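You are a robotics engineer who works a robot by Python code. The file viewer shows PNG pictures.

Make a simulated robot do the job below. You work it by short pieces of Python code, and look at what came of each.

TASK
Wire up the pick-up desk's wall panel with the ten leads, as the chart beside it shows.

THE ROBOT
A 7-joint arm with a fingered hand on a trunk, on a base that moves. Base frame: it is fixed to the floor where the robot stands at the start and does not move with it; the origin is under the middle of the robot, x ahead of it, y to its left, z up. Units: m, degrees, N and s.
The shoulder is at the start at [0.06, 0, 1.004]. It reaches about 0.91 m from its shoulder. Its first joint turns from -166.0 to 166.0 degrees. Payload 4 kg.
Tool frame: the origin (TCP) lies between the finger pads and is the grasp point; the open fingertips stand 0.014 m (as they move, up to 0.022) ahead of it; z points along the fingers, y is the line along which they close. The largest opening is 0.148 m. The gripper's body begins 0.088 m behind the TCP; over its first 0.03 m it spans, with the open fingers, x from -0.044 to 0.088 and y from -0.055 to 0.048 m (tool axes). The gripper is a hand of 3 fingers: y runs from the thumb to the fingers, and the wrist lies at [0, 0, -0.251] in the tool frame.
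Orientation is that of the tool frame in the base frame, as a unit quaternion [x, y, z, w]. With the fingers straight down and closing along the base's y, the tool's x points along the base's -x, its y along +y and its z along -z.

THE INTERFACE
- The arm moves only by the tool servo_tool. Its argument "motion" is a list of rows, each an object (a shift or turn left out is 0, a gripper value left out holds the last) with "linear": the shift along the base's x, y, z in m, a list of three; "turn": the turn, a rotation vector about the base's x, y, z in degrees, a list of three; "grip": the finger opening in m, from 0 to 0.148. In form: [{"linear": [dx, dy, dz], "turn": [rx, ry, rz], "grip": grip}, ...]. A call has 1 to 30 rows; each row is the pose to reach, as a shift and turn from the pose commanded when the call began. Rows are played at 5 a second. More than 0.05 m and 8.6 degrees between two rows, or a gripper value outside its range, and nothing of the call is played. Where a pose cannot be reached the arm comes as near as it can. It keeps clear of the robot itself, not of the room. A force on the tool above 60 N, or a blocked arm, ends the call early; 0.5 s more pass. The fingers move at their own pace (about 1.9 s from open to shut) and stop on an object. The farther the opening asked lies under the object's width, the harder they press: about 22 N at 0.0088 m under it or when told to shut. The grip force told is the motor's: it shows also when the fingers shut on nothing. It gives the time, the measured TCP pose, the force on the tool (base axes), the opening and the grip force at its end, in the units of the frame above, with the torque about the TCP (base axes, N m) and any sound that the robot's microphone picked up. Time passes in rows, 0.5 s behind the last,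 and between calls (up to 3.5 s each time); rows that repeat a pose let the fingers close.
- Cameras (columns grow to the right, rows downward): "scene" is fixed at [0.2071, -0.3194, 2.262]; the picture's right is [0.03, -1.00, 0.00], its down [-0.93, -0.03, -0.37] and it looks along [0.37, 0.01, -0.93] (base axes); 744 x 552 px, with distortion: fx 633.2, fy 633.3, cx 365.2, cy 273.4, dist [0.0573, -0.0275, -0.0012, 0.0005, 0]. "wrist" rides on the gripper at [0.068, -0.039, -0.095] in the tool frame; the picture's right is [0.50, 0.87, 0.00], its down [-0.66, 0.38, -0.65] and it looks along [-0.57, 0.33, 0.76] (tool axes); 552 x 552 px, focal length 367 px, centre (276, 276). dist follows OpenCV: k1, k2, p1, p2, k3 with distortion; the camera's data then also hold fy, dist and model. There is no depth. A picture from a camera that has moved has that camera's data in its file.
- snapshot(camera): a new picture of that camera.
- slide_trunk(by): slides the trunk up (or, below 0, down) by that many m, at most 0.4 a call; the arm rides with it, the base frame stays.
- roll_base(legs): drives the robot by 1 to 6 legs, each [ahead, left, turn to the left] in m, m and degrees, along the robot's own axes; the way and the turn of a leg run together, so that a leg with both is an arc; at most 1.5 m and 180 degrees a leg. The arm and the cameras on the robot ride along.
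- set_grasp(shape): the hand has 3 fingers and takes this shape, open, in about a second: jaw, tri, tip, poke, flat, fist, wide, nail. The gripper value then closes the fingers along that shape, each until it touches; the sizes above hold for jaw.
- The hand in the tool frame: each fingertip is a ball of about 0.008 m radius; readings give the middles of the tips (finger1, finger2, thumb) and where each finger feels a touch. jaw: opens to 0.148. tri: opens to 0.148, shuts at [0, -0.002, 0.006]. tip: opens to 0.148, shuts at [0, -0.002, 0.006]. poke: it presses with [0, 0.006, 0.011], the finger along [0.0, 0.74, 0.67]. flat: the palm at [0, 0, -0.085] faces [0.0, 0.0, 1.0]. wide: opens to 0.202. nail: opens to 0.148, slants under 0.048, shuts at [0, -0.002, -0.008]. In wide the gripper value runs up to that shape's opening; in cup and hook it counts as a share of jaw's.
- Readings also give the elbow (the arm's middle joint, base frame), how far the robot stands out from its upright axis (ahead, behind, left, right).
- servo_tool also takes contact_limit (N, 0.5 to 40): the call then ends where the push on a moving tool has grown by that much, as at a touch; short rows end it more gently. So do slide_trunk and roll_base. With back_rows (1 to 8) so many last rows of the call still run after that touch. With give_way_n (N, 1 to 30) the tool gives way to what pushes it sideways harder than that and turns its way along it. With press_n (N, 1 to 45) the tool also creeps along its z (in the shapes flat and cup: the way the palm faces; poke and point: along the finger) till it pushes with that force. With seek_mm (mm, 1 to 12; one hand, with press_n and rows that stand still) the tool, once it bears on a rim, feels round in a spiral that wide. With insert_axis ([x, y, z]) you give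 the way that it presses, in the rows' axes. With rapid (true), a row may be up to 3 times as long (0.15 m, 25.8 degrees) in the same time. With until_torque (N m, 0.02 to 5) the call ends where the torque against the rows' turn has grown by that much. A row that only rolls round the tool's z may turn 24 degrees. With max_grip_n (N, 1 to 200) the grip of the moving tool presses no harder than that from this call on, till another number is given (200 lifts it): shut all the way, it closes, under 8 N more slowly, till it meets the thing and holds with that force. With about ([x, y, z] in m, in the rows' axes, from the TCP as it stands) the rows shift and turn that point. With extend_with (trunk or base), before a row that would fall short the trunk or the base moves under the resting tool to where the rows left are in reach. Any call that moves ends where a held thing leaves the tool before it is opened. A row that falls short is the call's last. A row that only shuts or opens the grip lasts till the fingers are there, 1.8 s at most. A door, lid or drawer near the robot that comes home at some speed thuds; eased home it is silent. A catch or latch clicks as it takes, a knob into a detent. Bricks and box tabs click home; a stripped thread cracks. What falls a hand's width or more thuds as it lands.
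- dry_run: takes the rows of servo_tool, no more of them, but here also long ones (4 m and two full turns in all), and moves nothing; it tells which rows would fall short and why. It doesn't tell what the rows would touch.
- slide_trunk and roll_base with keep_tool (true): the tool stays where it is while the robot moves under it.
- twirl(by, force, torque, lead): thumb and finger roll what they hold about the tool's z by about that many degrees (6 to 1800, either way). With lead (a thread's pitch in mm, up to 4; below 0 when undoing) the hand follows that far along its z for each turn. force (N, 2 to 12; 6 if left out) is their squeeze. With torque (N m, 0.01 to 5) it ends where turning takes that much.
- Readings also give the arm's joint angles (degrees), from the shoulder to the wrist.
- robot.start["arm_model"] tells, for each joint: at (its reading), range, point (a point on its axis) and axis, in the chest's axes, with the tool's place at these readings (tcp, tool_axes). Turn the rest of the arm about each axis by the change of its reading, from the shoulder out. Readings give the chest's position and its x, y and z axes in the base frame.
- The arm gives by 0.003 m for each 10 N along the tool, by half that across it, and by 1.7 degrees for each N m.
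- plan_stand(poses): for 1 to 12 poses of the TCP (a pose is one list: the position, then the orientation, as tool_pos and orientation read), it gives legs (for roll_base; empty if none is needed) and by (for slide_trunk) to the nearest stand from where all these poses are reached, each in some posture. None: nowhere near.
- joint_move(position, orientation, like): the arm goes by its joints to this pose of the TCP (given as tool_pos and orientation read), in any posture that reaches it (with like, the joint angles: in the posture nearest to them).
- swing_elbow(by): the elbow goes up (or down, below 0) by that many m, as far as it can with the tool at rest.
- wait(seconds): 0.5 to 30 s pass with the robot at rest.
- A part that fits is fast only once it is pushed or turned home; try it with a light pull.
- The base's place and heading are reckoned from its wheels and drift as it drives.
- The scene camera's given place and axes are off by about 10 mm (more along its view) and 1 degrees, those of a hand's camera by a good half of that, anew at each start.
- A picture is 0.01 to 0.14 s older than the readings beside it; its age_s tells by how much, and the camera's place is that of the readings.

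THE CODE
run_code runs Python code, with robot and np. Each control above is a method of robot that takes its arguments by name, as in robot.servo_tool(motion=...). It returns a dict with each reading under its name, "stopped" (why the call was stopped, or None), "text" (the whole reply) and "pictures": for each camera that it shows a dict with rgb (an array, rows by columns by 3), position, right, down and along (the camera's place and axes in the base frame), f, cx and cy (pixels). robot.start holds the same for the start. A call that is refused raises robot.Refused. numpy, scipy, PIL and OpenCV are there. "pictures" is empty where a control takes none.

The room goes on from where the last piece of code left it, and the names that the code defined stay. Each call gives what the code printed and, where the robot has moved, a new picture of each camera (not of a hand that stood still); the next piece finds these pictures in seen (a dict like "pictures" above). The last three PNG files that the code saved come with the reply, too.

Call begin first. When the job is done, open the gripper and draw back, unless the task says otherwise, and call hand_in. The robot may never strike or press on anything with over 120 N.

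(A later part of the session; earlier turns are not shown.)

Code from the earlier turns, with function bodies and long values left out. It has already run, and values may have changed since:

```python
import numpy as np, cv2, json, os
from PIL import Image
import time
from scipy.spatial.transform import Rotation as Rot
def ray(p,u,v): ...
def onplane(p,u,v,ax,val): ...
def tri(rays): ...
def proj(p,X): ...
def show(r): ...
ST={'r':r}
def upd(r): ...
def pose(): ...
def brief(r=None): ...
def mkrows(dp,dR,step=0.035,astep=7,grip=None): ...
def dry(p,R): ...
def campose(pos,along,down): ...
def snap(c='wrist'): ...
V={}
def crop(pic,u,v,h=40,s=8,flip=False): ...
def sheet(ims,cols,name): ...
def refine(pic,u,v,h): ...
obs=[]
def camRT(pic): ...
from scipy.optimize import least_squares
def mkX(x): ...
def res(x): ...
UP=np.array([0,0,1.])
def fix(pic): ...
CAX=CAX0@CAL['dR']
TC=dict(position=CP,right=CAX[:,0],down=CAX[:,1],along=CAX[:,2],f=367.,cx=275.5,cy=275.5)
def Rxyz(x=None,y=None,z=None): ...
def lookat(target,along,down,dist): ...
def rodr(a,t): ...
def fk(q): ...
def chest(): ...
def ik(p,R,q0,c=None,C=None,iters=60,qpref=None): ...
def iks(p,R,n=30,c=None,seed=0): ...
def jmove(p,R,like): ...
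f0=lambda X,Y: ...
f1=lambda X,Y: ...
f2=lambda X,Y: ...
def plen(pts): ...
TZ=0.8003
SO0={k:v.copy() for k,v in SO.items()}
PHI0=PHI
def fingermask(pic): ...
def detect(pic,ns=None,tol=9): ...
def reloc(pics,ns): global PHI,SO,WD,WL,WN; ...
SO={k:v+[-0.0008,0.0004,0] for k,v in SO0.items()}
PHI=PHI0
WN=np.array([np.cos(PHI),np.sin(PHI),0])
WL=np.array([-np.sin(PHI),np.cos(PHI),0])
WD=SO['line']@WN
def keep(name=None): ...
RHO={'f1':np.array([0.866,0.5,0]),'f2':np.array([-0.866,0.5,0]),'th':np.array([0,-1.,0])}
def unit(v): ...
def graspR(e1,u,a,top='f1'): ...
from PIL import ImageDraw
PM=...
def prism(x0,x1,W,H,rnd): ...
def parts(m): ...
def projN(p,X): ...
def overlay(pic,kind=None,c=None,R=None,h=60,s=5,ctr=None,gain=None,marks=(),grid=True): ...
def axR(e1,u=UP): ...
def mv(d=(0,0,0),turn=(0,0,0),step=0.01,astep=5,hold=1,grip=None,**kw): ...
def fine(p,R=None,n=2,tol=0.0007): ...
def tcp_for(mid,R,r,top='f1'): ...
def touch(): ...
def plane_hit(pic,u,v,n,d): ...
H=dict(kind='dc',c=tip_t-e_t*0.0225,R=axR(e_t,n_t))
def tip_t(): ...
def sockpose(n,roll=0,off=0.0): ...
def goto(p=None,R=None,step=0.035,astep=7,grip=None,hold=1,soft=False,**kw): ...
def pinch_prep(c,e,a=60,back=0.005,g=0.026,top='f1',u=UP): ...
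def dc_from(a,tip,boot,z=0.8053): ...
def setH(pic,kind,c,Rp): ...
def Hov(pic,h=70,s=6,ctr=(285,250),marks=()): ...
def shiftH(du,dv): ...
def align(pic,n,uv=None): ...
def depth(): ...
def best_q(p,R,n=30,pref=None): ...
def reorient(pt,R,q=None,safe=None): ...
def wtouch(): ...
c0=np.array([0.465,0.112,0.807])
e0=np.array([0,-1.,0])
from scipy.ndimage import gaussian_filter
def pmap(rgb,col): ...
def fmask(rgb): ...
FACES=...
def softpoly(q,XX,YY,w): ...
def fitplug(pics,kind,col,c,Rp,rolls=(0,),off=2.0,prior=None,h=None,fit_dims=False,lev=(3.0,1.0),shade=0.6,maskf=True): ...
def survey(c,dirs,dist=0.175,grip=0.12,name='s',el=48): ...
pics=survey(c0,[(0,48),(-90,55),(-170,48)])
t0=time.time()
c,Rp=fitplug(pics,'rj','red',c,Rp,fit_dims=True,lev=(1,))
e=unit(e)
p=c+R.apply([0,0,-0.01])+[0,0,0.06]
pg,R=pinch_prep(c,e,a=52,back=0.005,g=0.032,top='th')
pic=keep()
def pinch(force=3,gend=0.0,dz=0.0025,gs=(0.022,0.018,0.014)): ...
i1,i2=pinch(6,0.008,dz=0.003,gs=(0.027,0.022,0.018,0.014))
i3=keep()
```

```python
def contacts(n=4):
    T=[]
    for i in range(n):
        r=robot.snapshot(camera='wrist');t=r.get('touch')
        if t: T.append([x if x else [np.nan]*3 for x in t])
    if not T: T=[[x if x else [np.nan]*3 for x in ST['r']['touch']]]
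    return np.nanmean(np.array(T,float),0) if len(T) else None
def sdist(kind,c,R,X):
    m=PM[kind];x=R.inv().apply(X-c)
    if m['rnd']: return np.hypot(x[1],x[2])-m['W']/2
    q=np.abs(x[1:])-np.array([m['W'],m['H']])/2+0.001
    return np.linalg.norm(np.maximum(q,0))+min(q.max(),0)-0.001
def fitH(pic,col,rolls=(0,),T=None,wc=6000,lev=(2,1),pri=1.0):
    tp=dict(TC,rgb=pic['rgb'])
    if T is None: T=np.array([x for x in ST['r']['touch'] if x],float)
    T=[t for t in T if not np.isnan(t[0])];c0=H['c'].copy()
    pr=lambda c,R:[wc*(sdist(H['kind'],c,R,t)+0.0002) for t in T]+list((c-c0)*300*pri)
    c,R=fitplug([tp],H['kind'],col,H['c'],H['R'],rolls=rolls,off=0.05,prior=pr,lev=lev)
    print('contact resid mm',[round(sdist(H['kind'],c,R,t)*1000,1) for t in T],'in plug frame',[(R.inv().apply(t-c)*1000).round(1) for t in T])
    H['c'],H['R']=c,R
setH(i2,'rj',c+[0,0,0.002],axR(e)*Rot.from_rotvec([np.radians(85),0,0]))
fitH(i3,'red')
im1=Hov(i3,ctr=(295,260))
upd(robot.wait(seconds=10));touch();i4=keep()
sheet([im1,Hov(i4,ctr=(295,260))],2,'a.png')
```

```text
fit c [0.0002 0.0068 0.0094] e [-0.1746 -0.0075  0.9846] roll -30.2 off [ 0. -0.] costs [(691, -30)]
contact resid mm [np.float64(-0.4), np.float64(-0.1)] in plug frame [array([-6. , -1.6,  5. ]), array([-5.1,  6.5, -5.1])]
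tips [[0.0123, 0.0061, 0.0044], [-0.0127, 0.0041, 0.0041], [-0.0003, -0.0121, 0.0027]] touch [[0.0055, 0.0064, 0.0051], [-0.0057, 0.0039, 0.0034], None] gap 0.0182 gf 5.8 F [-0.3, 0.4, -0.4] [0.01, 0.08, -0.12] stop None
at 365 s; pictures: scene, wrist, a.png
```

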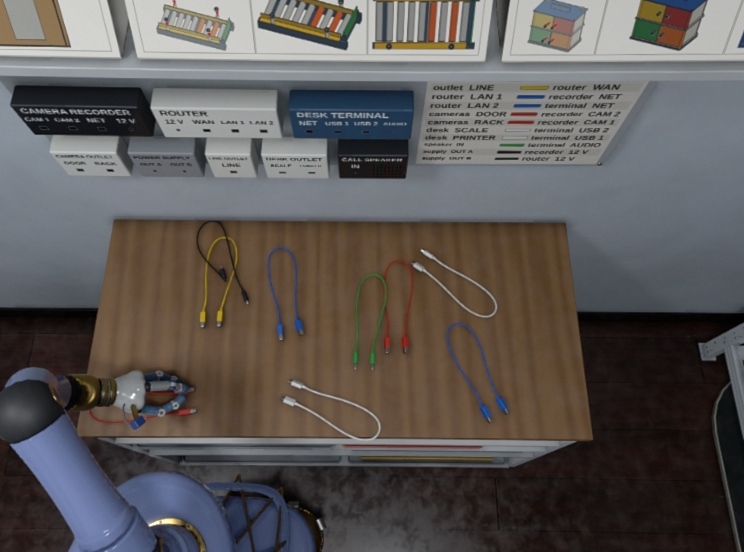

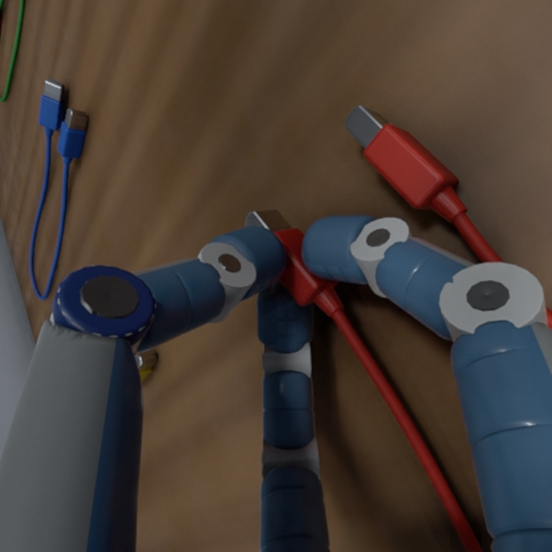

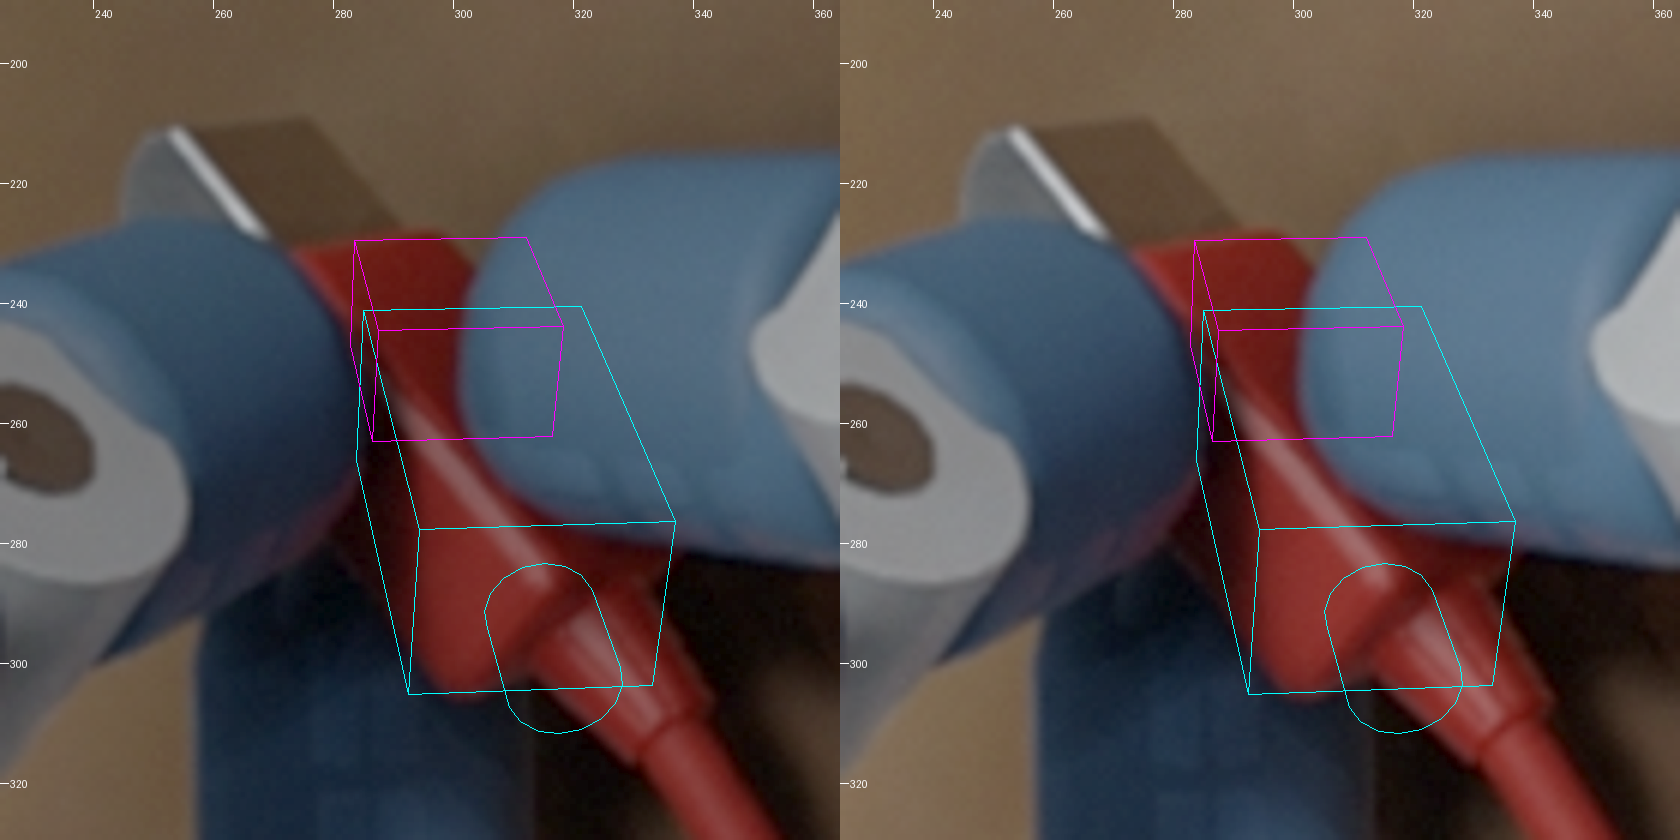

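```python
def mpt(kind,name):
    m=PM[kind];k=0.0003
    if name=='boot': return np.array([-m['L']/2-m['Lb'],0,0])
    if name=='tipc': return np.array([m['L']/2+m['Ln']-m['Hn']/2,0,0])
    if name=='front': return np.array([m['L']/2,0,0])
    if name=='rear': return np.array([-m['L']/2,0,0])
    sy=1 if name[1]=='+' else -1;sz=1 if name[2]=='+' else -1
    if name[0]=='r': return np.array([-m['L']/2+k,sy*(m['W']/2-k),sz*(m['H']/2-k)])
    if name[0]=='f': return np.array([m['L']/2-k,sy*(m['W']/2-k),sz*(m['H']/2-k)])
    if name[0]=='n': return np.array([m['L']/2+m['Ln']-m.get('ch',0.002),sy*(m['Wn']/2-0.0001),sz*(m['Hn']/2-0.0001)])
def tch(): return [np.array(x,float) for x in (ST['r'].get('touch') or []) if x]
def pnpH(pts,T=None,sig=0.8,pos_sig=0.004,rot_sig=15):
    T=tch() if T is None else T;k=H['kind'];c0,R0=H['c'].copy(),H['R']
    def f(x):
        c=c0+x[:3]/1000;R=R0*Rot.from_rotvec(np.radians(x[3:]))
        o=[(proj(TC,c+R.apply(mpt(k,n)))-uv)/sig for n,uv in pts.items()]
        return np.concatenate(o+[[(sdist(k,c,R,t)+0.0002)/0.0005 for t in T],x[:3]/1000/pos_sig,x[3:]/rot_sig])
    s=least_squares(f,np.zeros(6),loss='soft_l1',f_scale=2);x=s.x
    H['c'],H['R']=c0+x[:3]/1000,R0*Rot.from_rotvec(np.radians(x[3:]))
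    sd=np.sqrt(np.diag(np.linalg.inv(s.jac.T@s.jac)))
    print('dx',x.round(1),'sd',sd.round(1),'res',s.fun[:-6].round(1))
    print('c',H['c'],'e',H['R'].apply([1,0,0]),'y',H['R'].apply([0,1,0]),'contacts',[(H['R'].inv().apply(t-H['c'])*1000).round(1) for t in T])
setH(i2,'rj',c+[0,0,0.002],axR(e)*Rot.from_rotvec([np.radians(85),0,0]))
pnpH({'r++':(315.5,287.5),'r+-':(301,306.5),'f-+':(299,227.5),'f++':(272.5,231.5),'n++':(253.5,211),'n-+':(276,209),'boot':(337,312)})
Hov(i4,ctr=(295,260)).save('a.png')
for roll in (0,180):
    p,R=sockpose('cam1',roll,0.012);print(roll,p,R.apply([0,0,1]),[ (round(m),q.round()) for m,q,P in iks(p,R,12)[:2]])
```

```text
dx [ 0.3 -0.   1.6 -0.5 -1.9  4.1] sd [0.3 0.3 0.5 1.6 0.7 0.8] res [ 1.3  0.8 -0.4 -0.2 -1.7  0.2  0.1  1.6  1.   1.   1.  -0.5 -3.7 -3.4 -0.8  1.7]
c [0.0008 0.0028 0.0093] e [ 0.0252 -0.6706  0.7414] y [-0.0923 -0.74   -0.6662] contacts [array([-5.5, -0.3,  4.8]), array([-5.3,  3.7, -6.1])]
0 [0.8004 0.3067 1.2799] [ 0.7681 -0.6352 -0.0805] []
180 [0.8011 0.2901 1.2798] [0.7135 0.696  0.0805] [(56, array([ 38.,  62.,  90.,  81., -55.,  -1., -95.])), (42, array([-47.,  52., -77.,  81., -33., -73.,  -3.]))]
at 365 s; pictures: a.png
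```

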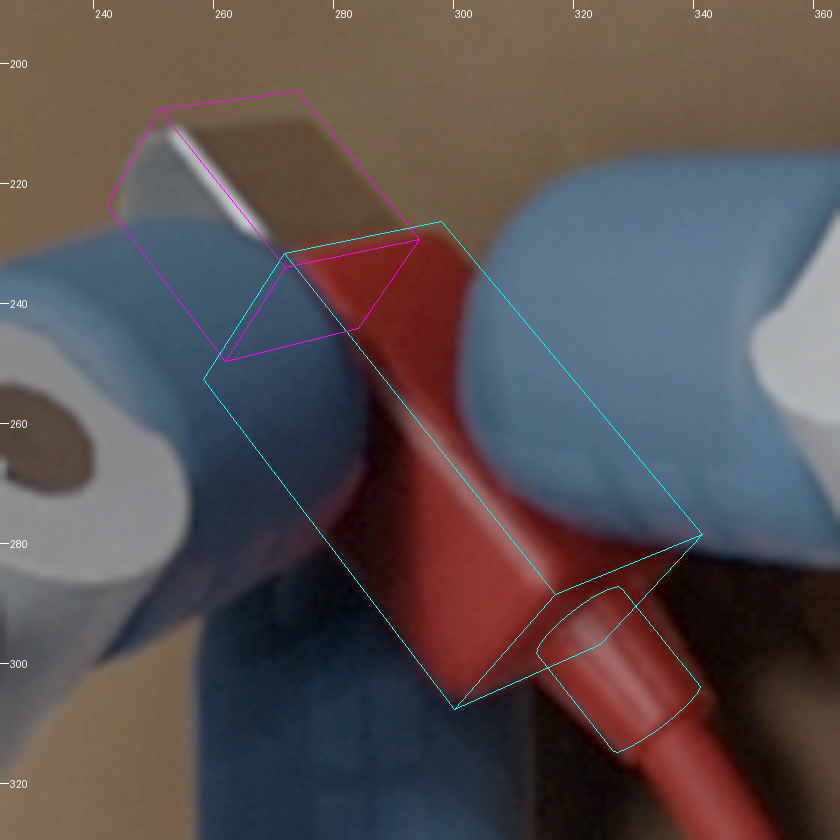

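```python
PM['rj']['Lb']=0.008
pnpH({'r++':(315.5,287.5),'r+-':(301,306.5),'f-+':(299,227.5),'f++':(272.5,231.5),'n++':(253.5,211),'n-+':(276,209),'boot':(337,312)})
WN0=np.array([np.cos(PHI0),np.sin(PHI0),0]);WL0=np.array([-np.sin(PHI0),np.cos(PHI0),0]);WD0=SO0['line']@WN0
TS={n:(SO0[n]@WL0,SO0[n][2]) for n in SO0}
RES=0.0005;T1,T0,Z1,Z0=0.32,-0.43,1.37,1.09
tt,zz=np.meshgrid(np.arange(T1,T0,-RES),np.arange(Z1,Z0,-RES))
Gw=(WN0*WD0)[None,None]+tt[...,None]*WL0+zz[...,None]*UP
openmask=np.zeros((552,552),np.uint8)
cv2.fillPoly(openmask,[np.array([(0,100),(72,100),(72,200),(50,330),(115,552),(0,552)]),np.array([(255,372),(320,372),(335,552),(252,552)]),np.array([(518,105),(552,105),(552,552),(520,552)])],1)
acc=np.zeros(tt.shape);ws=np.zeros(tt.shape)
for k in ['q0','q1','q2','q3','q4','q5','p1']:
    pic=V[k];O=[(n,u,v) for kk,n,u,v in obs if kk==k]
    s=least_squares(lambda x:np.concatenate([proj(pic,SO0[n]+x/1000)-(u,v) for n,u,v in O]),np.zeros(3),loss='soft_l1',f_scale=0.3)
    q=projN(pic,(Gw+s.x/1000).reshape(-1,3)).reshape(tt.shape+(2,)).astype(np.float32)
    g=cv2.remap(pic['rgb'].astype(np.float32).mean(2),q[...,0],q[...,1],cv2.INTER_CUBIC)
    w=cv2.remap(cv2.GaussianBlur((1-openmask).astype(np.float32),(0,0),2)**6,q[...,0],q[...,1],cv2.INTER_LINEAR)*(1 if k in('q1','q2','q3','q4') else 0.05)
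    acc+=g*w;ws+=w
REF=acc/np.maximum(ws,1e-6)
im=Image.fromarray(np.clip(REF*1.4,0,255).astype(np.uint8)).convert('RGB');d=ImageDraw.Draw(im)
for t in np.arange(0.3,-0.43,-0.05): x=(T1-t)/RES;d.line([(x,0),(x,10)],fill='yellow');d.text((x+2,10),'%.2f'%t,fill='yellow')
for z in np.arange(1.35,1.09,-0.025): y=(Z1-z)/RES;d.line([(0,y),(10,y)],fill='yellow');d.text((12,y-5),'%.3f'%z,fill='yellow')
im.save('a.png')
```

```text
dx [-0.1  0.1  0.3 -0.2  0.1 -0. ] sd [0.3 0.3 0.5 1.5 0.7 0.8] res [ 1.1  0.4 -0.5 -0.6 -1.8 -0.  -0.   1.5  1.   1.   0.9 -0.6 -1.5 -0.9 -0.5  1.4]
c [0.0007 0.0028 0.0096] e [ 0.0238 -0.6705  0.7415] y [-0.0958 -0.7399 -0.6659] contacts [array([-5.6, -0.1,  5. ]), array([-5.5,  4. , -5.9])]
at 365 s; pictures: a.png
```

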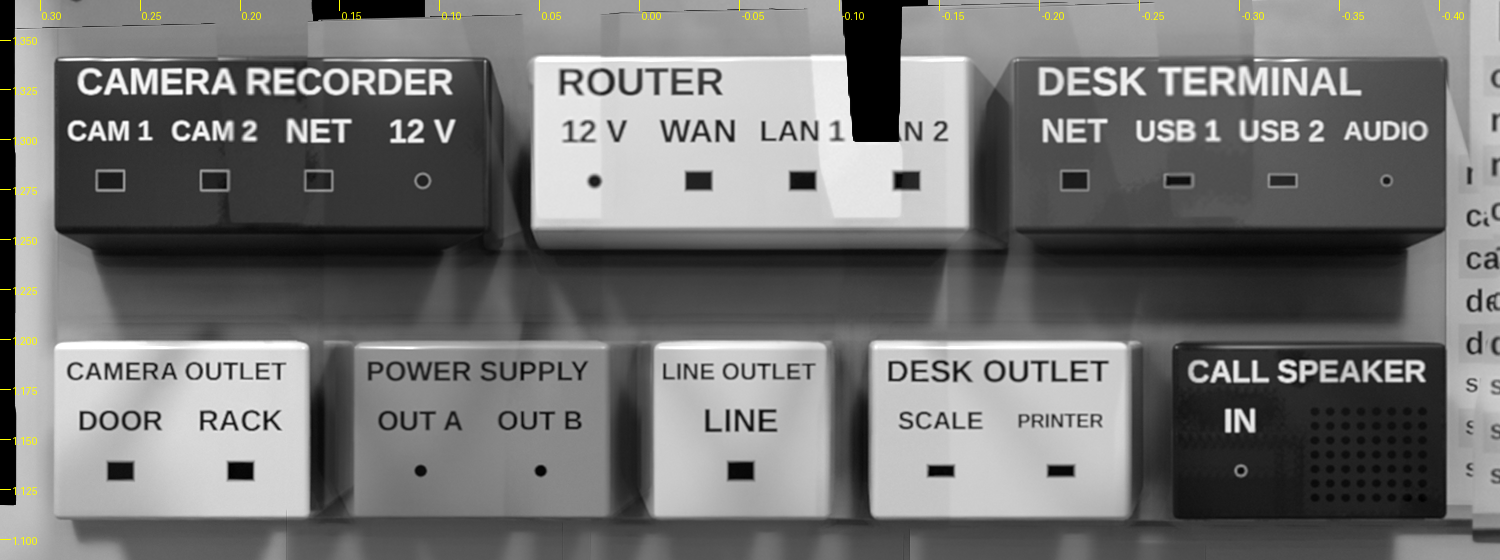

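```python
from scipy.optimize import minimize
BOX=[(.293,.077,1.255,1.342),(.054,-.164,1.255,1.342),(-.187,-.403,1.255,1.342),(.293,.166,1.111,1.199),(.143,.016,1.111,1.199),(-.007,-.093,1.111,1.199),(-.115,-.244,1.111,1.199),(-.266,-.403,1.111,1.199)]
BM=np.zeros(tt.shape,bool)
for a_,b_,c_,d_ in BOX: BM|=(tt<a_-0.003)&(tt>b_+0.003)&(zz>c_+0.003)&(zz<d_-0.003)
BM&=cv2.erode((ws>0.01).astype(np.uint8),np.ones((7,7),np.uint8))>0
def bp(I,M,s):
    M=M.astype(np.float32);G=lambda X,s:cv2.GaussianBlur(X,(0,0),s)
    a=G(I*M,s)/(G(M,s)+1e-4);b=G(I*M,3*s+2)/(G(M,3*s+2)+1e-4);d=(a-b)*M
    return d/np.sqrt(G(d*d,12)/(G(M,12)+1e-3)+0.03**2)
LREF=np.log(REF.astype(np.float32).clip(1)+10)
closedmask=np.zeros((552,552),np.uint8)
cv2.fillPoly(closedmask,[np.array([(0,552),(0,330),(0,250),(110,240),(160,215),(230,195),(290,225),(350,195),(430,205),(552,250),(552,552),(415,552),(410,340),(335,305),(340,552),(245,552),(250,320),(165,365),(165,552)])],1)
def locate(pic,mask=None,rng=4,verbose=True,yaw=False):
    mask=(closedmask if ST['r']['finger_gap']<0.045 else openmask) if mask is None else mask
    ok=((1-mask)*(np.maximum(np.maximum(pmap(pic['rgb'],'red'),pmap(pic['rgb'],'yellow')),pmap(pic['rgb'],'green'))<0.3)).astype(np.float32)
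    L=np.log(pic['rgb'].astype(np.float32).mean(2)+10)
    O=SO['line']-WL*TS['line'][0]-UP*TS['line'][1]
    G=O+tt[::2,::2,None]*WL+zz[::2,::2,None]*UP;bm=BM[::2,::2]
    front=((G-pic['position'])@pic['along'])>0.03
    q=projN(pic,G.reshape(-1,3)).reshape(G.shape[:2]+(2,)).astype(np.float32)
    vis=(cv2.remap(ok,q[...,0],q[...,1],cv2.INTER_LINEAR)>0.9)&bm&front&(np.linalg.norm(G-pic['position'],axis=2)<0.40)
    if vis.sum()<500: print('locate: too little seen');return None
    ys,xs=np.where(vis);sl=(slice(max(0,ys.min()-8),ys.max()+8),slice(max(0,xs.min()-8),xs.max()+8))
    G=G[sl];bm=bm[sl]&front[sl];ref=cv2.GaussianBlur(LREF,(0,0),0.8)[::2,::2][sl];c0=G[vis[sl]].mean(0)
    def dvec(x): return (WN*x[0]+WL*x[1]+UP*x[2])/1000
    def score(x,s,A):
        X=G.reshape(-1,3)
        if len(x)>3: X=X+np.outer(-((X-c0)@WL)*np.radians(x[3]),WN)
        q=projN(pic,X+dvec(x)).reshape(G.shape[:2]+(2,)).astype(np.float32)
        m=(cv2.remap(ok,q[...,0],q[...,1],cv2.INTER_LINEAR)>0.9)&bm
        B=bp(cv2.remap(L,q[...,0],q[...,1],cv2.INTER_LINEAR),m,s)
        return -(A*B*m).sum()/np.sqrt((A*A*m).sum()*(B*B*m).sum()+1e-9)
    A=bp(ref,bm,2.0);x=min([np.array([0.,i,j]) for i in np.arange(-rng,rng+1,4) for j in np.arange(-rng,rng+1,4)],key=lambda x:score(x,2.0,A))
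    if yaw: x=np.r_[x,0]
    for s_,st in((2.0,2.0),(0.7,0.7)):
        A=bp(ref,bm,s_);r=minimize(score,x,args=(s_,A),method='Nelder-Mead',options=dict(initial_simplex=np.r_[[x],x+np.eye(len(x))*st],xatol=0.05,fatol=1e-4,maxfev=200));x=r.x
    if verbose: print('locate n,t,z',x.round(2),'ncc',round(-r.fun,2),'px',vis.sum())
    return dvec(x),-r.fun,x
def applyshift(d,dyaw=0,about=None):
    global SO,WD,PHI,WN,WL
    if dyaw:
        SO={k:Rot.from_rotvec([0,0,dyaw]).apply(v-about)+about for k,v in SO.items()};PHI+=dyaw
        WN=np.array([np.cos(PHI),np.sin(PHI),0]);WL=np.array([-np.sin(PHI),np.cos(PHI),0])
    SO={k:v+d for k,v in SO.items()};WD=SO['line']@WN
t0=time.time();locate(V['r2'],openmask,yaw=True);locate(V['r0'],openmask,yaw=True);print(time.time()-t0)
p,R=sockpose('cam1',180,0.04)
R1=graspR([0.7,-0.7,0],UP,50,'th')
mv([0.02,0,0.04],step=0.015,hold=0);print(dry([0.60,0.18,0.95],R1))
goto([0.60,0.18,0.95],R1,step=0.02);touch();brief()
R2=Rot.from_rotvec(0.6*(R*R1.inv()).as_rotvec())*R1;print(dry([0.70,0.24,1.08],R2))
goto([0.70,0.24,1.08],R2,step=0.02);touch();brief();j1=keep();print(dry(p,R))
```

```text
locate n,t,z [1.04 0.25 1.33 0.06] ncc 0.97 px 35320
locate n,t,z [ 1.38 -1.2   0.78 -0.1 ] ncc 0.97 px 31562
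3.545747756958008
every row is in reach
fingertips at the last pose, as now bent (base frame): [[0.592, 0.172, 0.943], [0.609, 0.189, 0.944], [0.608, 0.173, 0.958]]
tips [[0.0123, 0.0061, 0.0044], [-0.0127, 0.0041, 0.0041], [-0.0003, -0.0121, 0.0027]] touch [[0.0063, 0.0062, 0.0055], [-0.0061, 0.0045, 0.0039], None] gap 0.0182 gf 5.8 F [-0.3, -0.3, 0.5] None stop None
stop None pos [0.6026, 0.1787, 0.9502] q [-0.348, 0.837, -0.39, 0.161] F [-0.3, -0.3, 0.5] gap 0.0182 gf 5.8 J [-25.1, 29.7, 11.4, 111.2, -72.1, 58.8, -48.6]
every row is in reach
fingertips at the last pose, as now bent (base frame): [[0.695, 0.242, 1.067], [0.702, 0.252, 1.087], [0.707, 0.233, 1.082]]
tips [[0.0117, 0.0052, 0.0048], [-0.0127, 0.0041, 0.0041], [-0.0003, -0.0121, 0.0027]] touch [[0.0066, 0.0067, 0.0037], [-0.0059, 0.004, 0.0038], None] gap 0.0181 gf 5.8 F [-0.1, 1.0, -0.4] None stop None
stop None pos [0.698, 0.2406, 1.0811] q [-0.314, 0.795, 0.02, 0.519] F [-0.1, 1.0, -0.4] gap 0.0181 gf 5.8 J [36.0, 23.9, 57.3, 115.9, -155.6, 13.2, 27.2]
every row is in reach
fingertips at the last pose, as now bent (base frame): [[0.772, 0.297, 1.267], [0.772, 0.294, 1.291], [0.783, 0.283, 1.278]]
at 371 s; pictures: scene, wrist
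```

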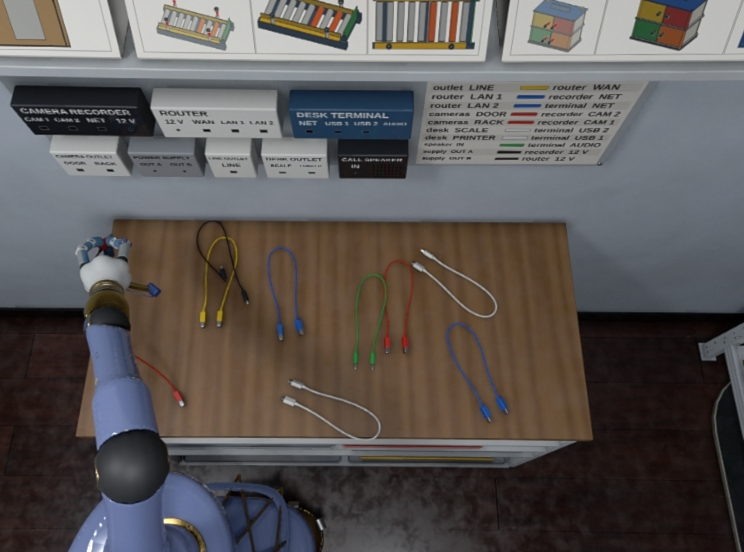

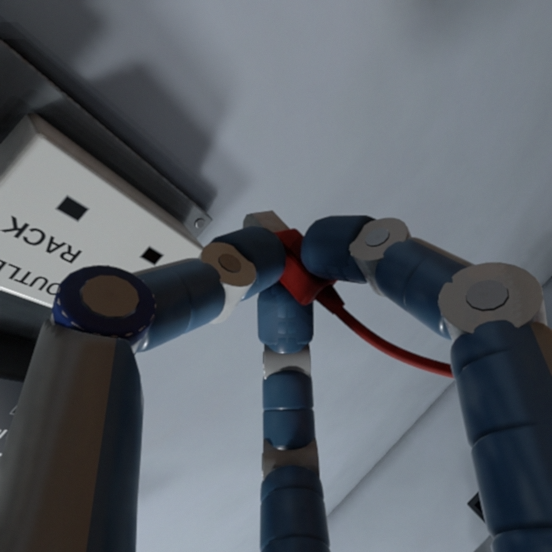

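```python
goto(p-WN*0.02,R,step=0.015,astep=5);goto(p,R);touch();brief()
pic=keep();L=locate(pic,rng=8,yaw=True)
Hov(pic,h=110,s=4,ctr=(270,220),marks=[SO['cam1'],SO['cam1']+L[0]]).save('a.png')
```

```text
stop stopped in row 16: the held thing left the tool; the commanded pose is now the measured one pos [0.7534, 0.2893, 1.2778] q [-0.238, 0.637, 0.293, 0.672] F [0.9, -0.6, -0.3] gap 0.0181 gf 5.5 J [45.3, 65.3, 98.8, 94.2, -142.5, 8.8, -9.8]
Traceback (most recent call last):
  File "code59", line 2, in <module>
    goto(p-WN*0.02,R,step=0.015,astep=5);goto(p,R);touch();brief()
    ~~~~^^^^^^^^^^^^^^^^^^^^^^^^^^^^^^^^
  File "code29", line 13, in goto
    brief();raise RuntimeError('STOPPED '+r['stopped'])
            ^^^^^^^^^^^^^^^^^^^^^^^^^^^^^^^^^^^^^^^^^^^
RuntimeError: STOPPED stopped in row 16: the held thing left the tool; the commanded pose is now the measured one
at 376 s; pictures: scene, wrist
```

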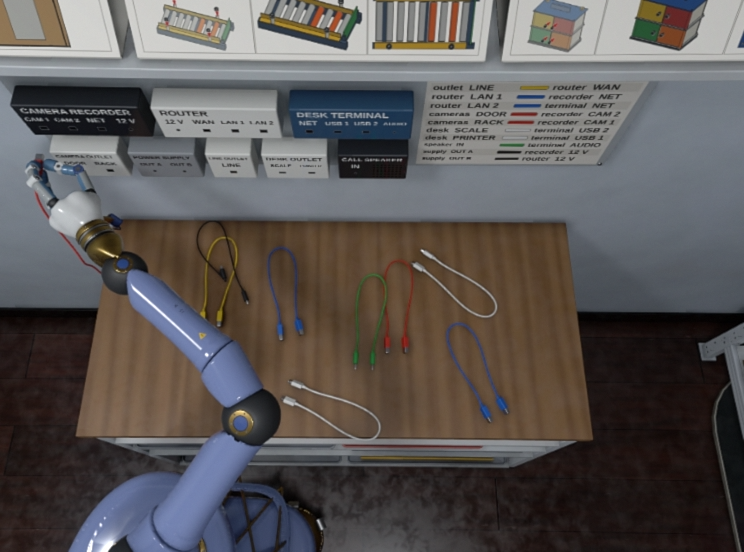

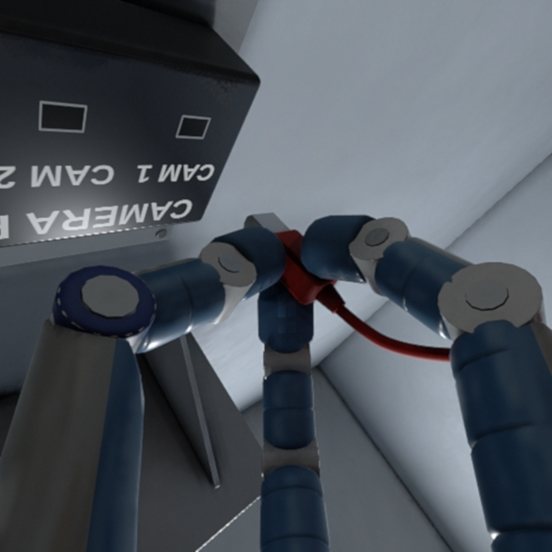

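```python
def still_held(): return len(tch())>=2 and ST['r']['finger_gap']>0.008
def goto(p=None,R=None,step=0.035,astep=7,grip=None,hold=1,soft=False,**kw):
    p0,R0=pose();pt=p0 if p is None else np.array(p,float); Rt=R0 if R is None else R
    for it in range(10):
        p0,R0=pose()
        rows=mkrows(pt-p0,Rt*R0.inv(),step,astep,grip)
        full=len(rows)+hold<=30
        rows=(rows+[rows[-1]]*hold) if full else rows[:min(29,len(rows))]
        r=upd(robot.servo_tool(motion=rows,**kw))
        if r['stopped']:
            if 'left the tool' in r['stopped'] and still_held(): print('(left-the-tool alarm, but still touching)');continue
            if soft: print('STOPPED',r['stopped']);return r
            brief();raise RuntimeError('STOPPED '+r['stopped'])
        if full: break
    p0,R0=pose()
    e=np.linalg.norm(p0-pt);ea=np.degrees((Rt*R0.inv()).magnitude())
    if e>0.006 or ea>1.5:
        print('goto err',round(e,4),round(ea,1),r['joint angles'])
        if not soft and (e>0.015 or ea>4): raise RuntimeError('fell short')
    return r
touch()
pic=keep();L=locate(pic,rng=8,yaw=True)
p,R=sockpose('cam1',180,0.02)
goto(p+L[0],R,step=0.01,hold=2);touch();brief()
pic=keep();L=locate(pic,rng=8,yaw=True)
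Hov(pic,h=90,s=5,ctr=(270,230),marks=[SO['cam1']+L[0]]).save('a.png')
```

```text
tips [[0.0117, 0.0052, 0.0048], [-0.0127, 0.0041, 0.0041], [-0.0003, -0.0121, 0.0027]] touch [[0.0073, 0.0054, 0.0038], [-0.0055, 0.0044, 0.0044], None] gap 0.0181 gf 5.5 F [0.9, -0.6, -0.3] None stop stopped in row 16: the held thing left the tool; the commanded pose is now the measured one
locate n,t,z [-1.52  6.01  0.85  0.42] ncc 0.95 px 7041
tips [[0.0117, 0.0052, 0.0048], [-0.0127, 0.0041, 0.0041], [-0.0003, -0.0121, 0.0027]] touch [[0.0068, 0.005, 0.0039], [-0.0055, 0.0044, 0.0043], None] gap 0.0181 gf 5.9 F [-0.4, -0.3, -0.7] [0.72, -0.22, 0.12] stop None
stop None pos [0.7907, 0.2924, 1.2804] q [-0.238, 0.635, 0.298, 0.672] F [-0.4, -0.3, -0.7] gap 0.0181 gf 5.9 J [39.7, 63.4, 93.0, 84.2, -140.2, 2.7, -10.3]
locate n,t,z [0.28 7.53 2.7  1.29] ncc 0.68 px 4007
at 381 s; pictures: scene, wrist, a.png
```

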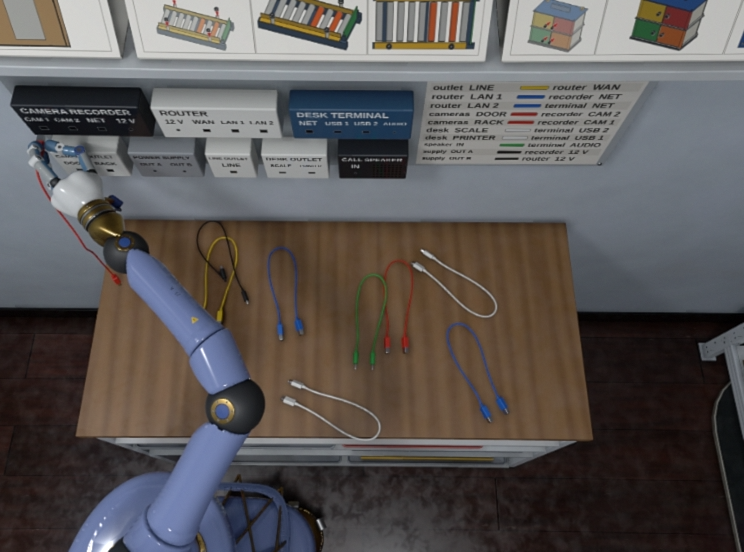

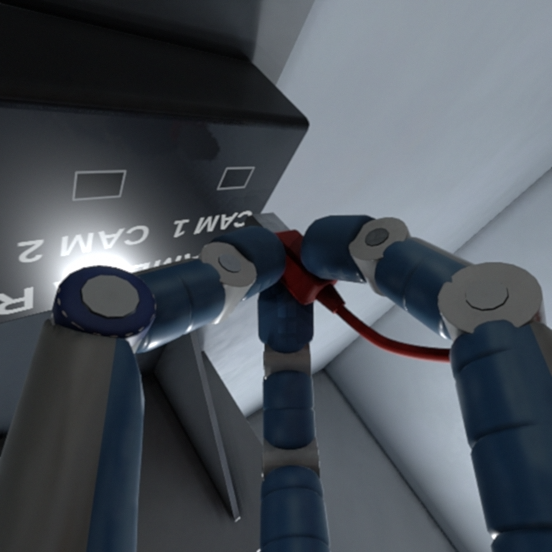

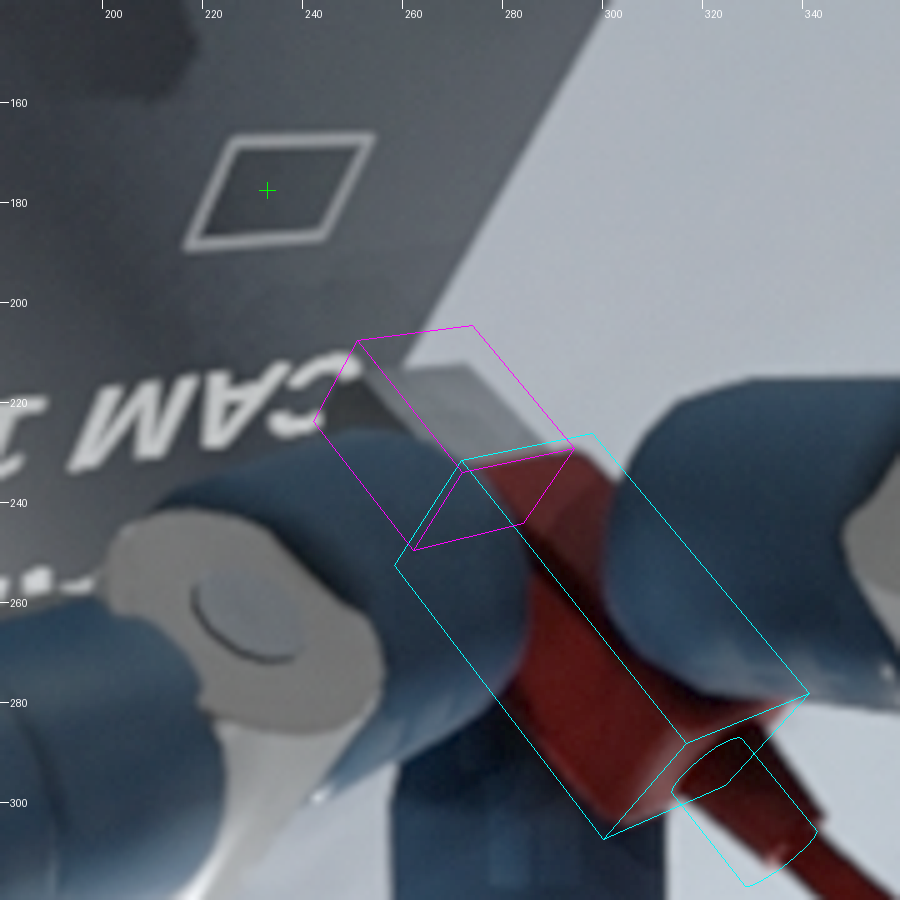

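```python
pnpH({'r++':(315,286.5),'r+-':(302,305.5),'f-+':(297.5,229),'r-+':(339.5,279),'n++':(251.5,214),'n-+':(273.5,212),'boot':(339.5,308)})
applyshift(WN*-0.0012+WL*0.006,np.radians(0.2),SO['cam1'].copy())
L=locate(pic)
lat,gap=align(pic,'cam1',(235.5,178))
S=plane_hit(pic,235.5,178,WN,WD);print(S-SO['cam1'])
def approach(n,roll,off,pic,S=None):
    S=SO[n] if S is None else S
    Rs=Rot.from_rotvec(WN*np.radians(roll))*axR(WN,UP);R=Rs*H['R'].inv();p=S-WN*off-R.apply(tip_t())
    d=p-pic['tp'];t=(R*pic['tR'].inv()).as_rotvec(degrees=True);print('move',(d*1000).round(1),t.round(1))
    return mv(d,t,step=0.008,hold=2)
approach('cam1',180,0.004,pic,S);touch()
pic=depth();L=locate(pic)
Hov(pic,h=70,s=6,ctr=(280,240),marks=[SO['cam1']]).save('a.png')
```

```text
dx [-0.  -0.2 -0.4 -0.3  4.  -0.4] sd [0.4 0.3 0.6 1.7 0.8 0.8] res [ 1.5 -0.7 -0.3  0.5 -2.2 -0.2  0.8 -3.1  0.3  1.3  1.1 -0.5 -2.5  1.9  1.7  1.9]
c [0.0007 0.0027 0.0093] e [-0.044  -0.6595  0.7504] y [-0.1014 -0.7443 -0.6601] contacts [array([-5.9,  1.2,  6. ]), array([-4.6,  2.6, -6.1])]
locate n,t,z [-1.   -0.11  0.41] ncc 0.74 px 4155
lat t,z 3.7 -1.3 gap 20.7
[-0.0001  0.0013  0.0016]
move [16.4  4.5  0.7] [-0.1  3.8 -0.2]
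tips [[0.0117, 0.0052, 0.0048], [-0.0127, 0.0041, 0.0041], [-0.0003, -0.0121, 0.0027]] touch [[0.0069, 0.0057, 0.0039], [-0.0064, 0.0043, 0.0043], None] gap 0.0181 gf 6.0 F [-0.1, 1.0, 0.2] [0.72, -0.08, -0.07] stop None
tip depth mm -4.0
locate n,t,z [-0.35  3.05 -0.8 ] ncc 0.18 px 2242
at 384 s; pictures: scene, wrist, a.png
```

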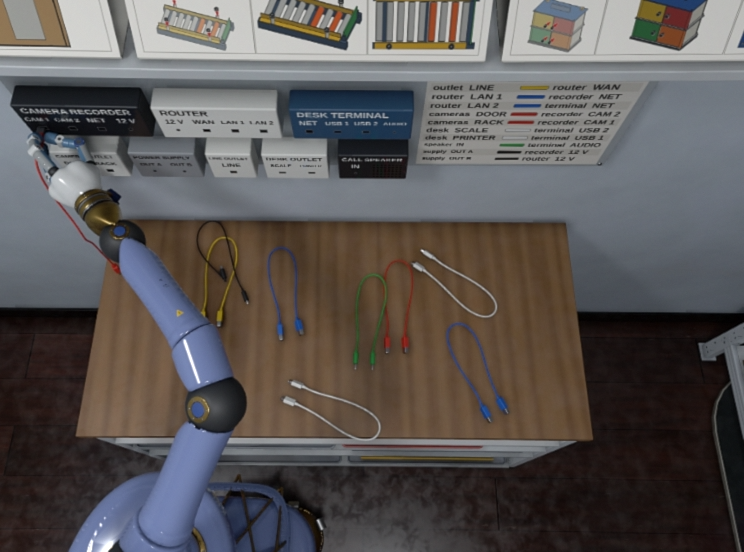

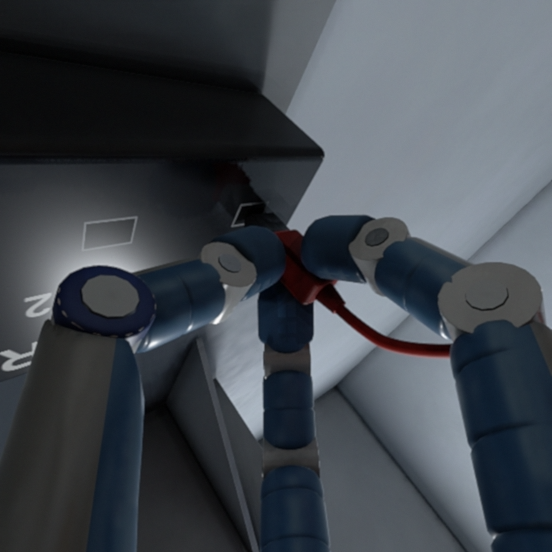

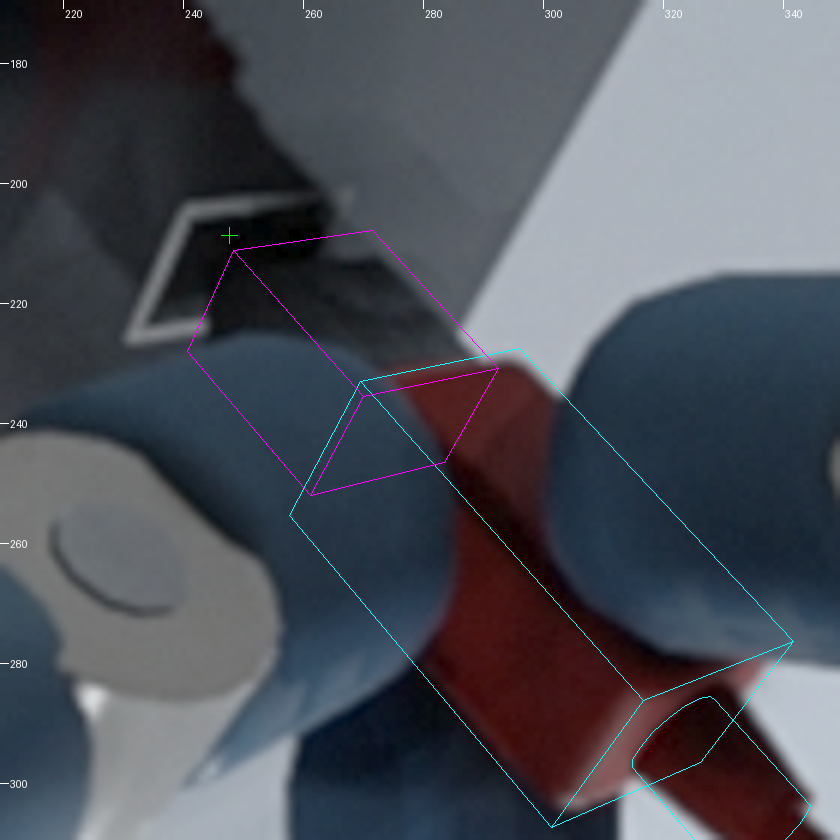

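```python
lat,gap=align(pic,'cam1',(249.5,213.7))
mv(lat,hold=1)
r=mv(WN*0.014,step=0.001,contact_limit=3);touch();pic=depth()
Hov(pic,h=70,s=6,ctr=(280,240),marks=[SO['cam1']]).save('a.png')
```

```text
lat t,z 0.3 1.4 gap 4.0
tips [[0.0117, 0.0052, 0.0048], [-0.0112, 0.0052, 0.0038], [-0.0003, -0.0121, 0.0027]] touch [[0.0071, 0.0061, 0.0039], [-0.0048, 0.0041, 0.0043], None] gap 0.0182 gf 5.7 F [-1.1, -0.3, -1.2] None stop stopped in row 5: the force on the tool changed by as much as was asked; the commanded pose now lies on the row's line, as far along as the tool got
tip depth mm -1.8
at 388 s; pictures: scene, wrist, a.png
```

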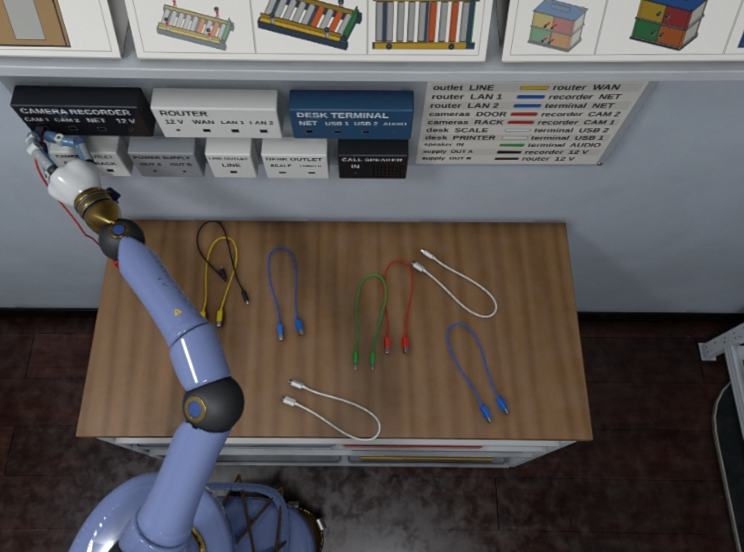

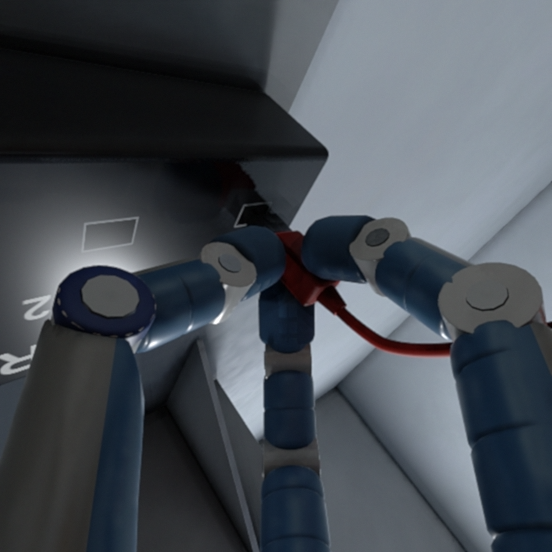

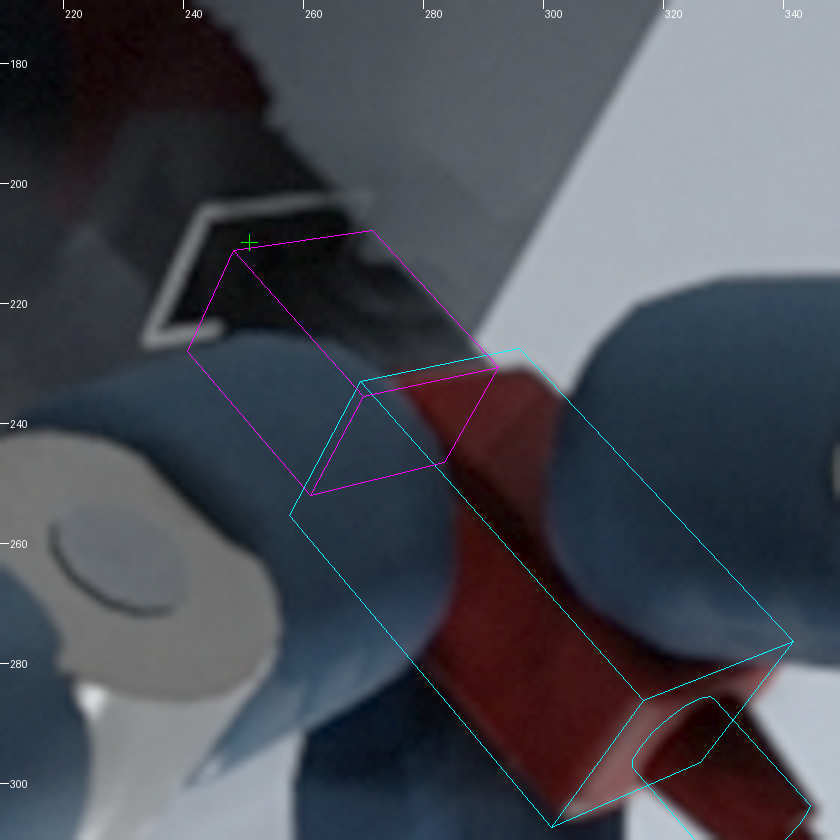

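```python
tp_px=proj(TC,tip_t())+[2,0.7];print(tp_px)
d=plane_hit(pic,252.7,213.7,WN,WD)-plane_hit(pic,*tp_px,WN,WD);print(d@WL,d[2])
mv(-WN*0.002,hold=0);mv(d,hold=1);j1=keep()
r=mv(WN*0.012,step=0.001,contact_limit=4);touch();pic=depth()
sheet([Hov(i,h=70,s=6,ctr=(280,240)) for i in (j1,pic)],2,'a.png')
```

```text
[258.3271 218.5898]
-0.004476614881944665 -0.0030726462918080344
tips [[0.0133, 0.0051, 0.0042], [-0.011, 0.0048, 0.0043], [-0.0003, -0.0121, 0.0027]] touch [[0.0068, 0.006, 0.0047], [-0.0048, 0.0051, 0.0042], None] gap 0.0182 gf 6.2 F [-1.6, -0.2, 0.0] None stop stopped in row 9: the force on the tool changed by as much as was asked; the commanded pose now lies on the row's line, as far along as the tool got
tip depth mm 0.4
at 393 s; pictures: scene, wrist, a.png
```

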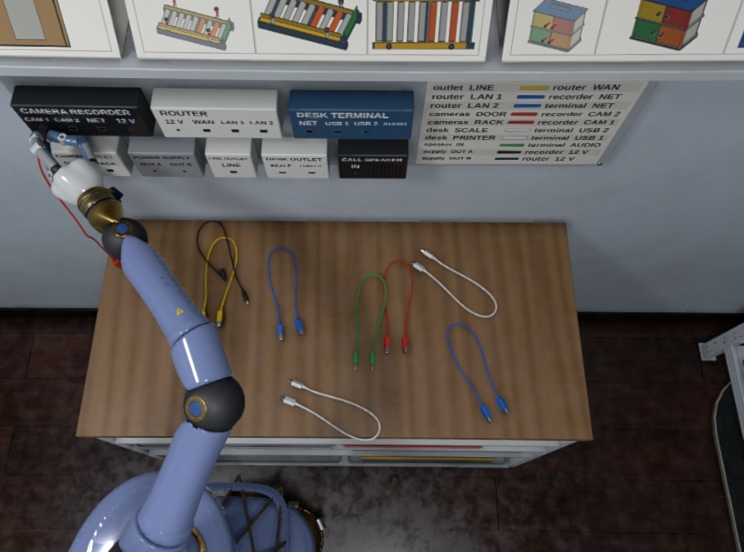

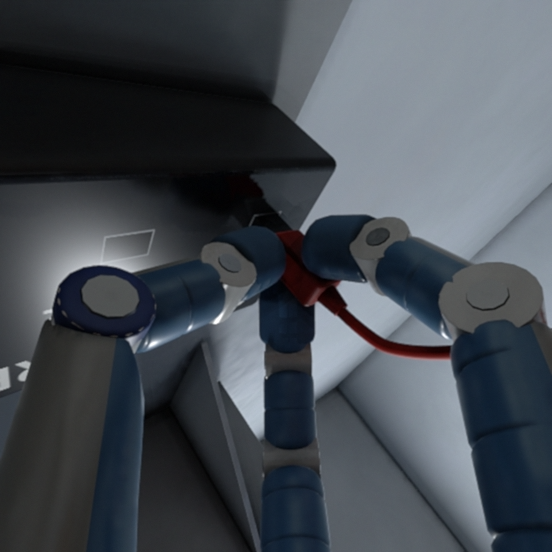

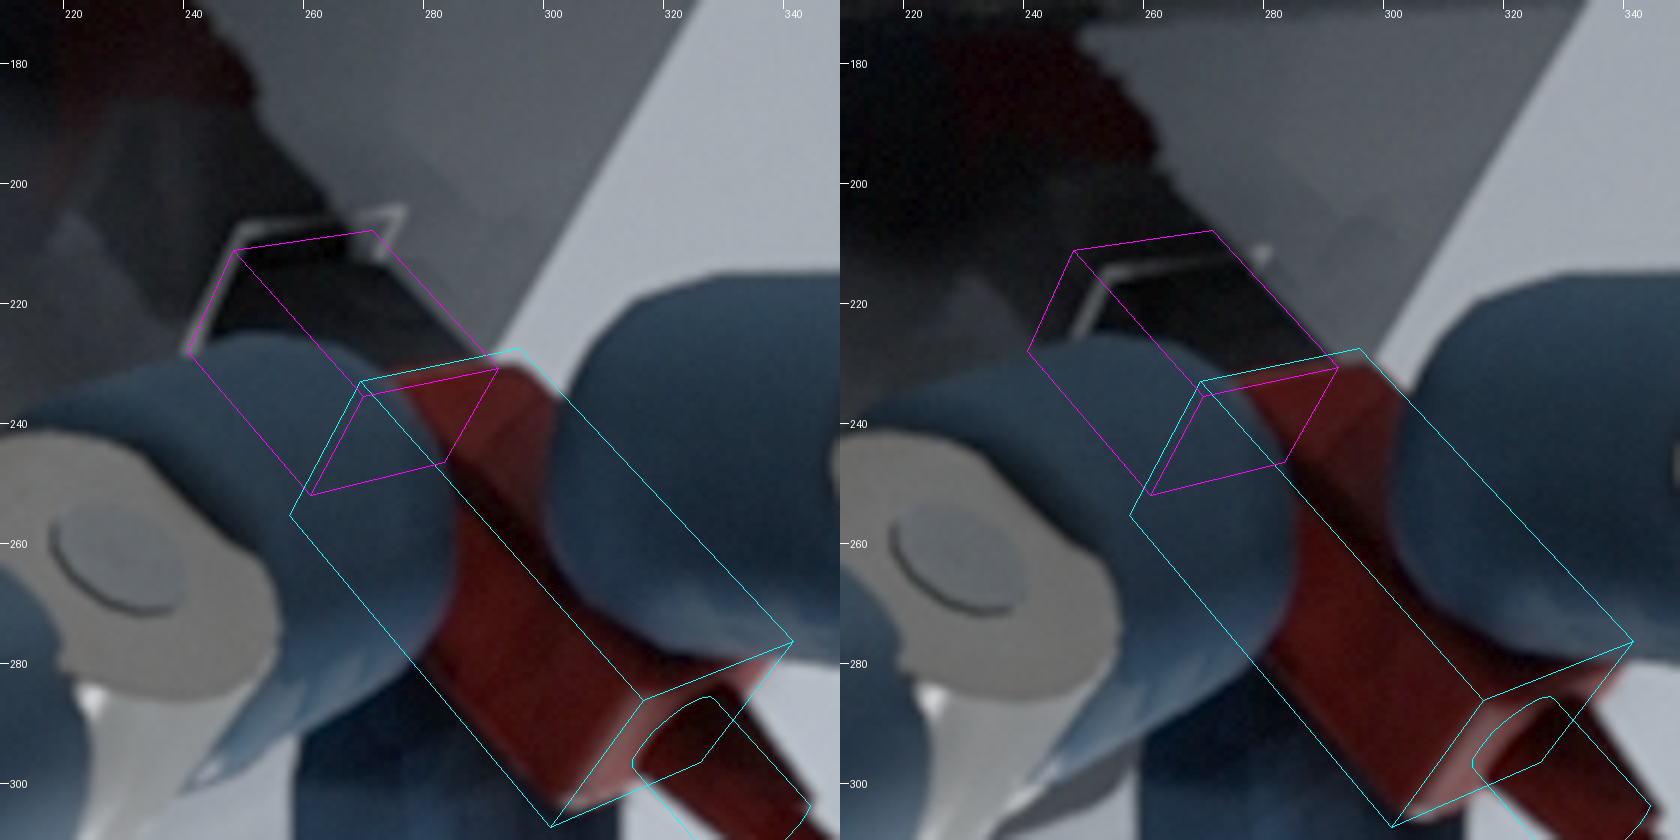

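```python
def seek(n=5,mm=3,**kw):
    r=upd(robot.servo_tool(motion=[{'linear':[0,0,0]}]*5,press_n=n,seek_mm=mm,insert_axis=[float(x) for x in WN],**kw))
    print([l for l in r['text'].split('\n') if ':' not in l[:32] or l.startswith(('heard','seek','press'))]);touch();return r
r=seek(5,3);pic=depth()
Hov(pic,h=70,s=6,ctr=(280,240)).save('a.png')
```

```text
["joints allow a turn about the tool's z of: [190.0, -190.0]", 'the tool went since the first touch: [0.0097, 0.0001, 0.001]']
tips [[0.0129, 0.0043, 0.0045], [-0.0091, 0.005, 0.0035], [0.0002, -0.0099, 0.0026]] touch [[0.0085, 0.0067, 0.0073], [-0.0046, 0.0047, 0.002], [0.0, -0.0089, 0.0068]] gap 0.016 gf 6.0 F [-1.9, 0.0, 0.7] [-2.31, -0.46, -0.32] stop stopped in row 5: it sank and bears again, or is held from two sides; the commanded pose is now the measured one
>> stopped in row 5: it sank and bears again, or is held from two sides; the commanded pose is now the measured one
tip depth mm 10.8
at 400 s; pictures: scene, wrist, a.png
```

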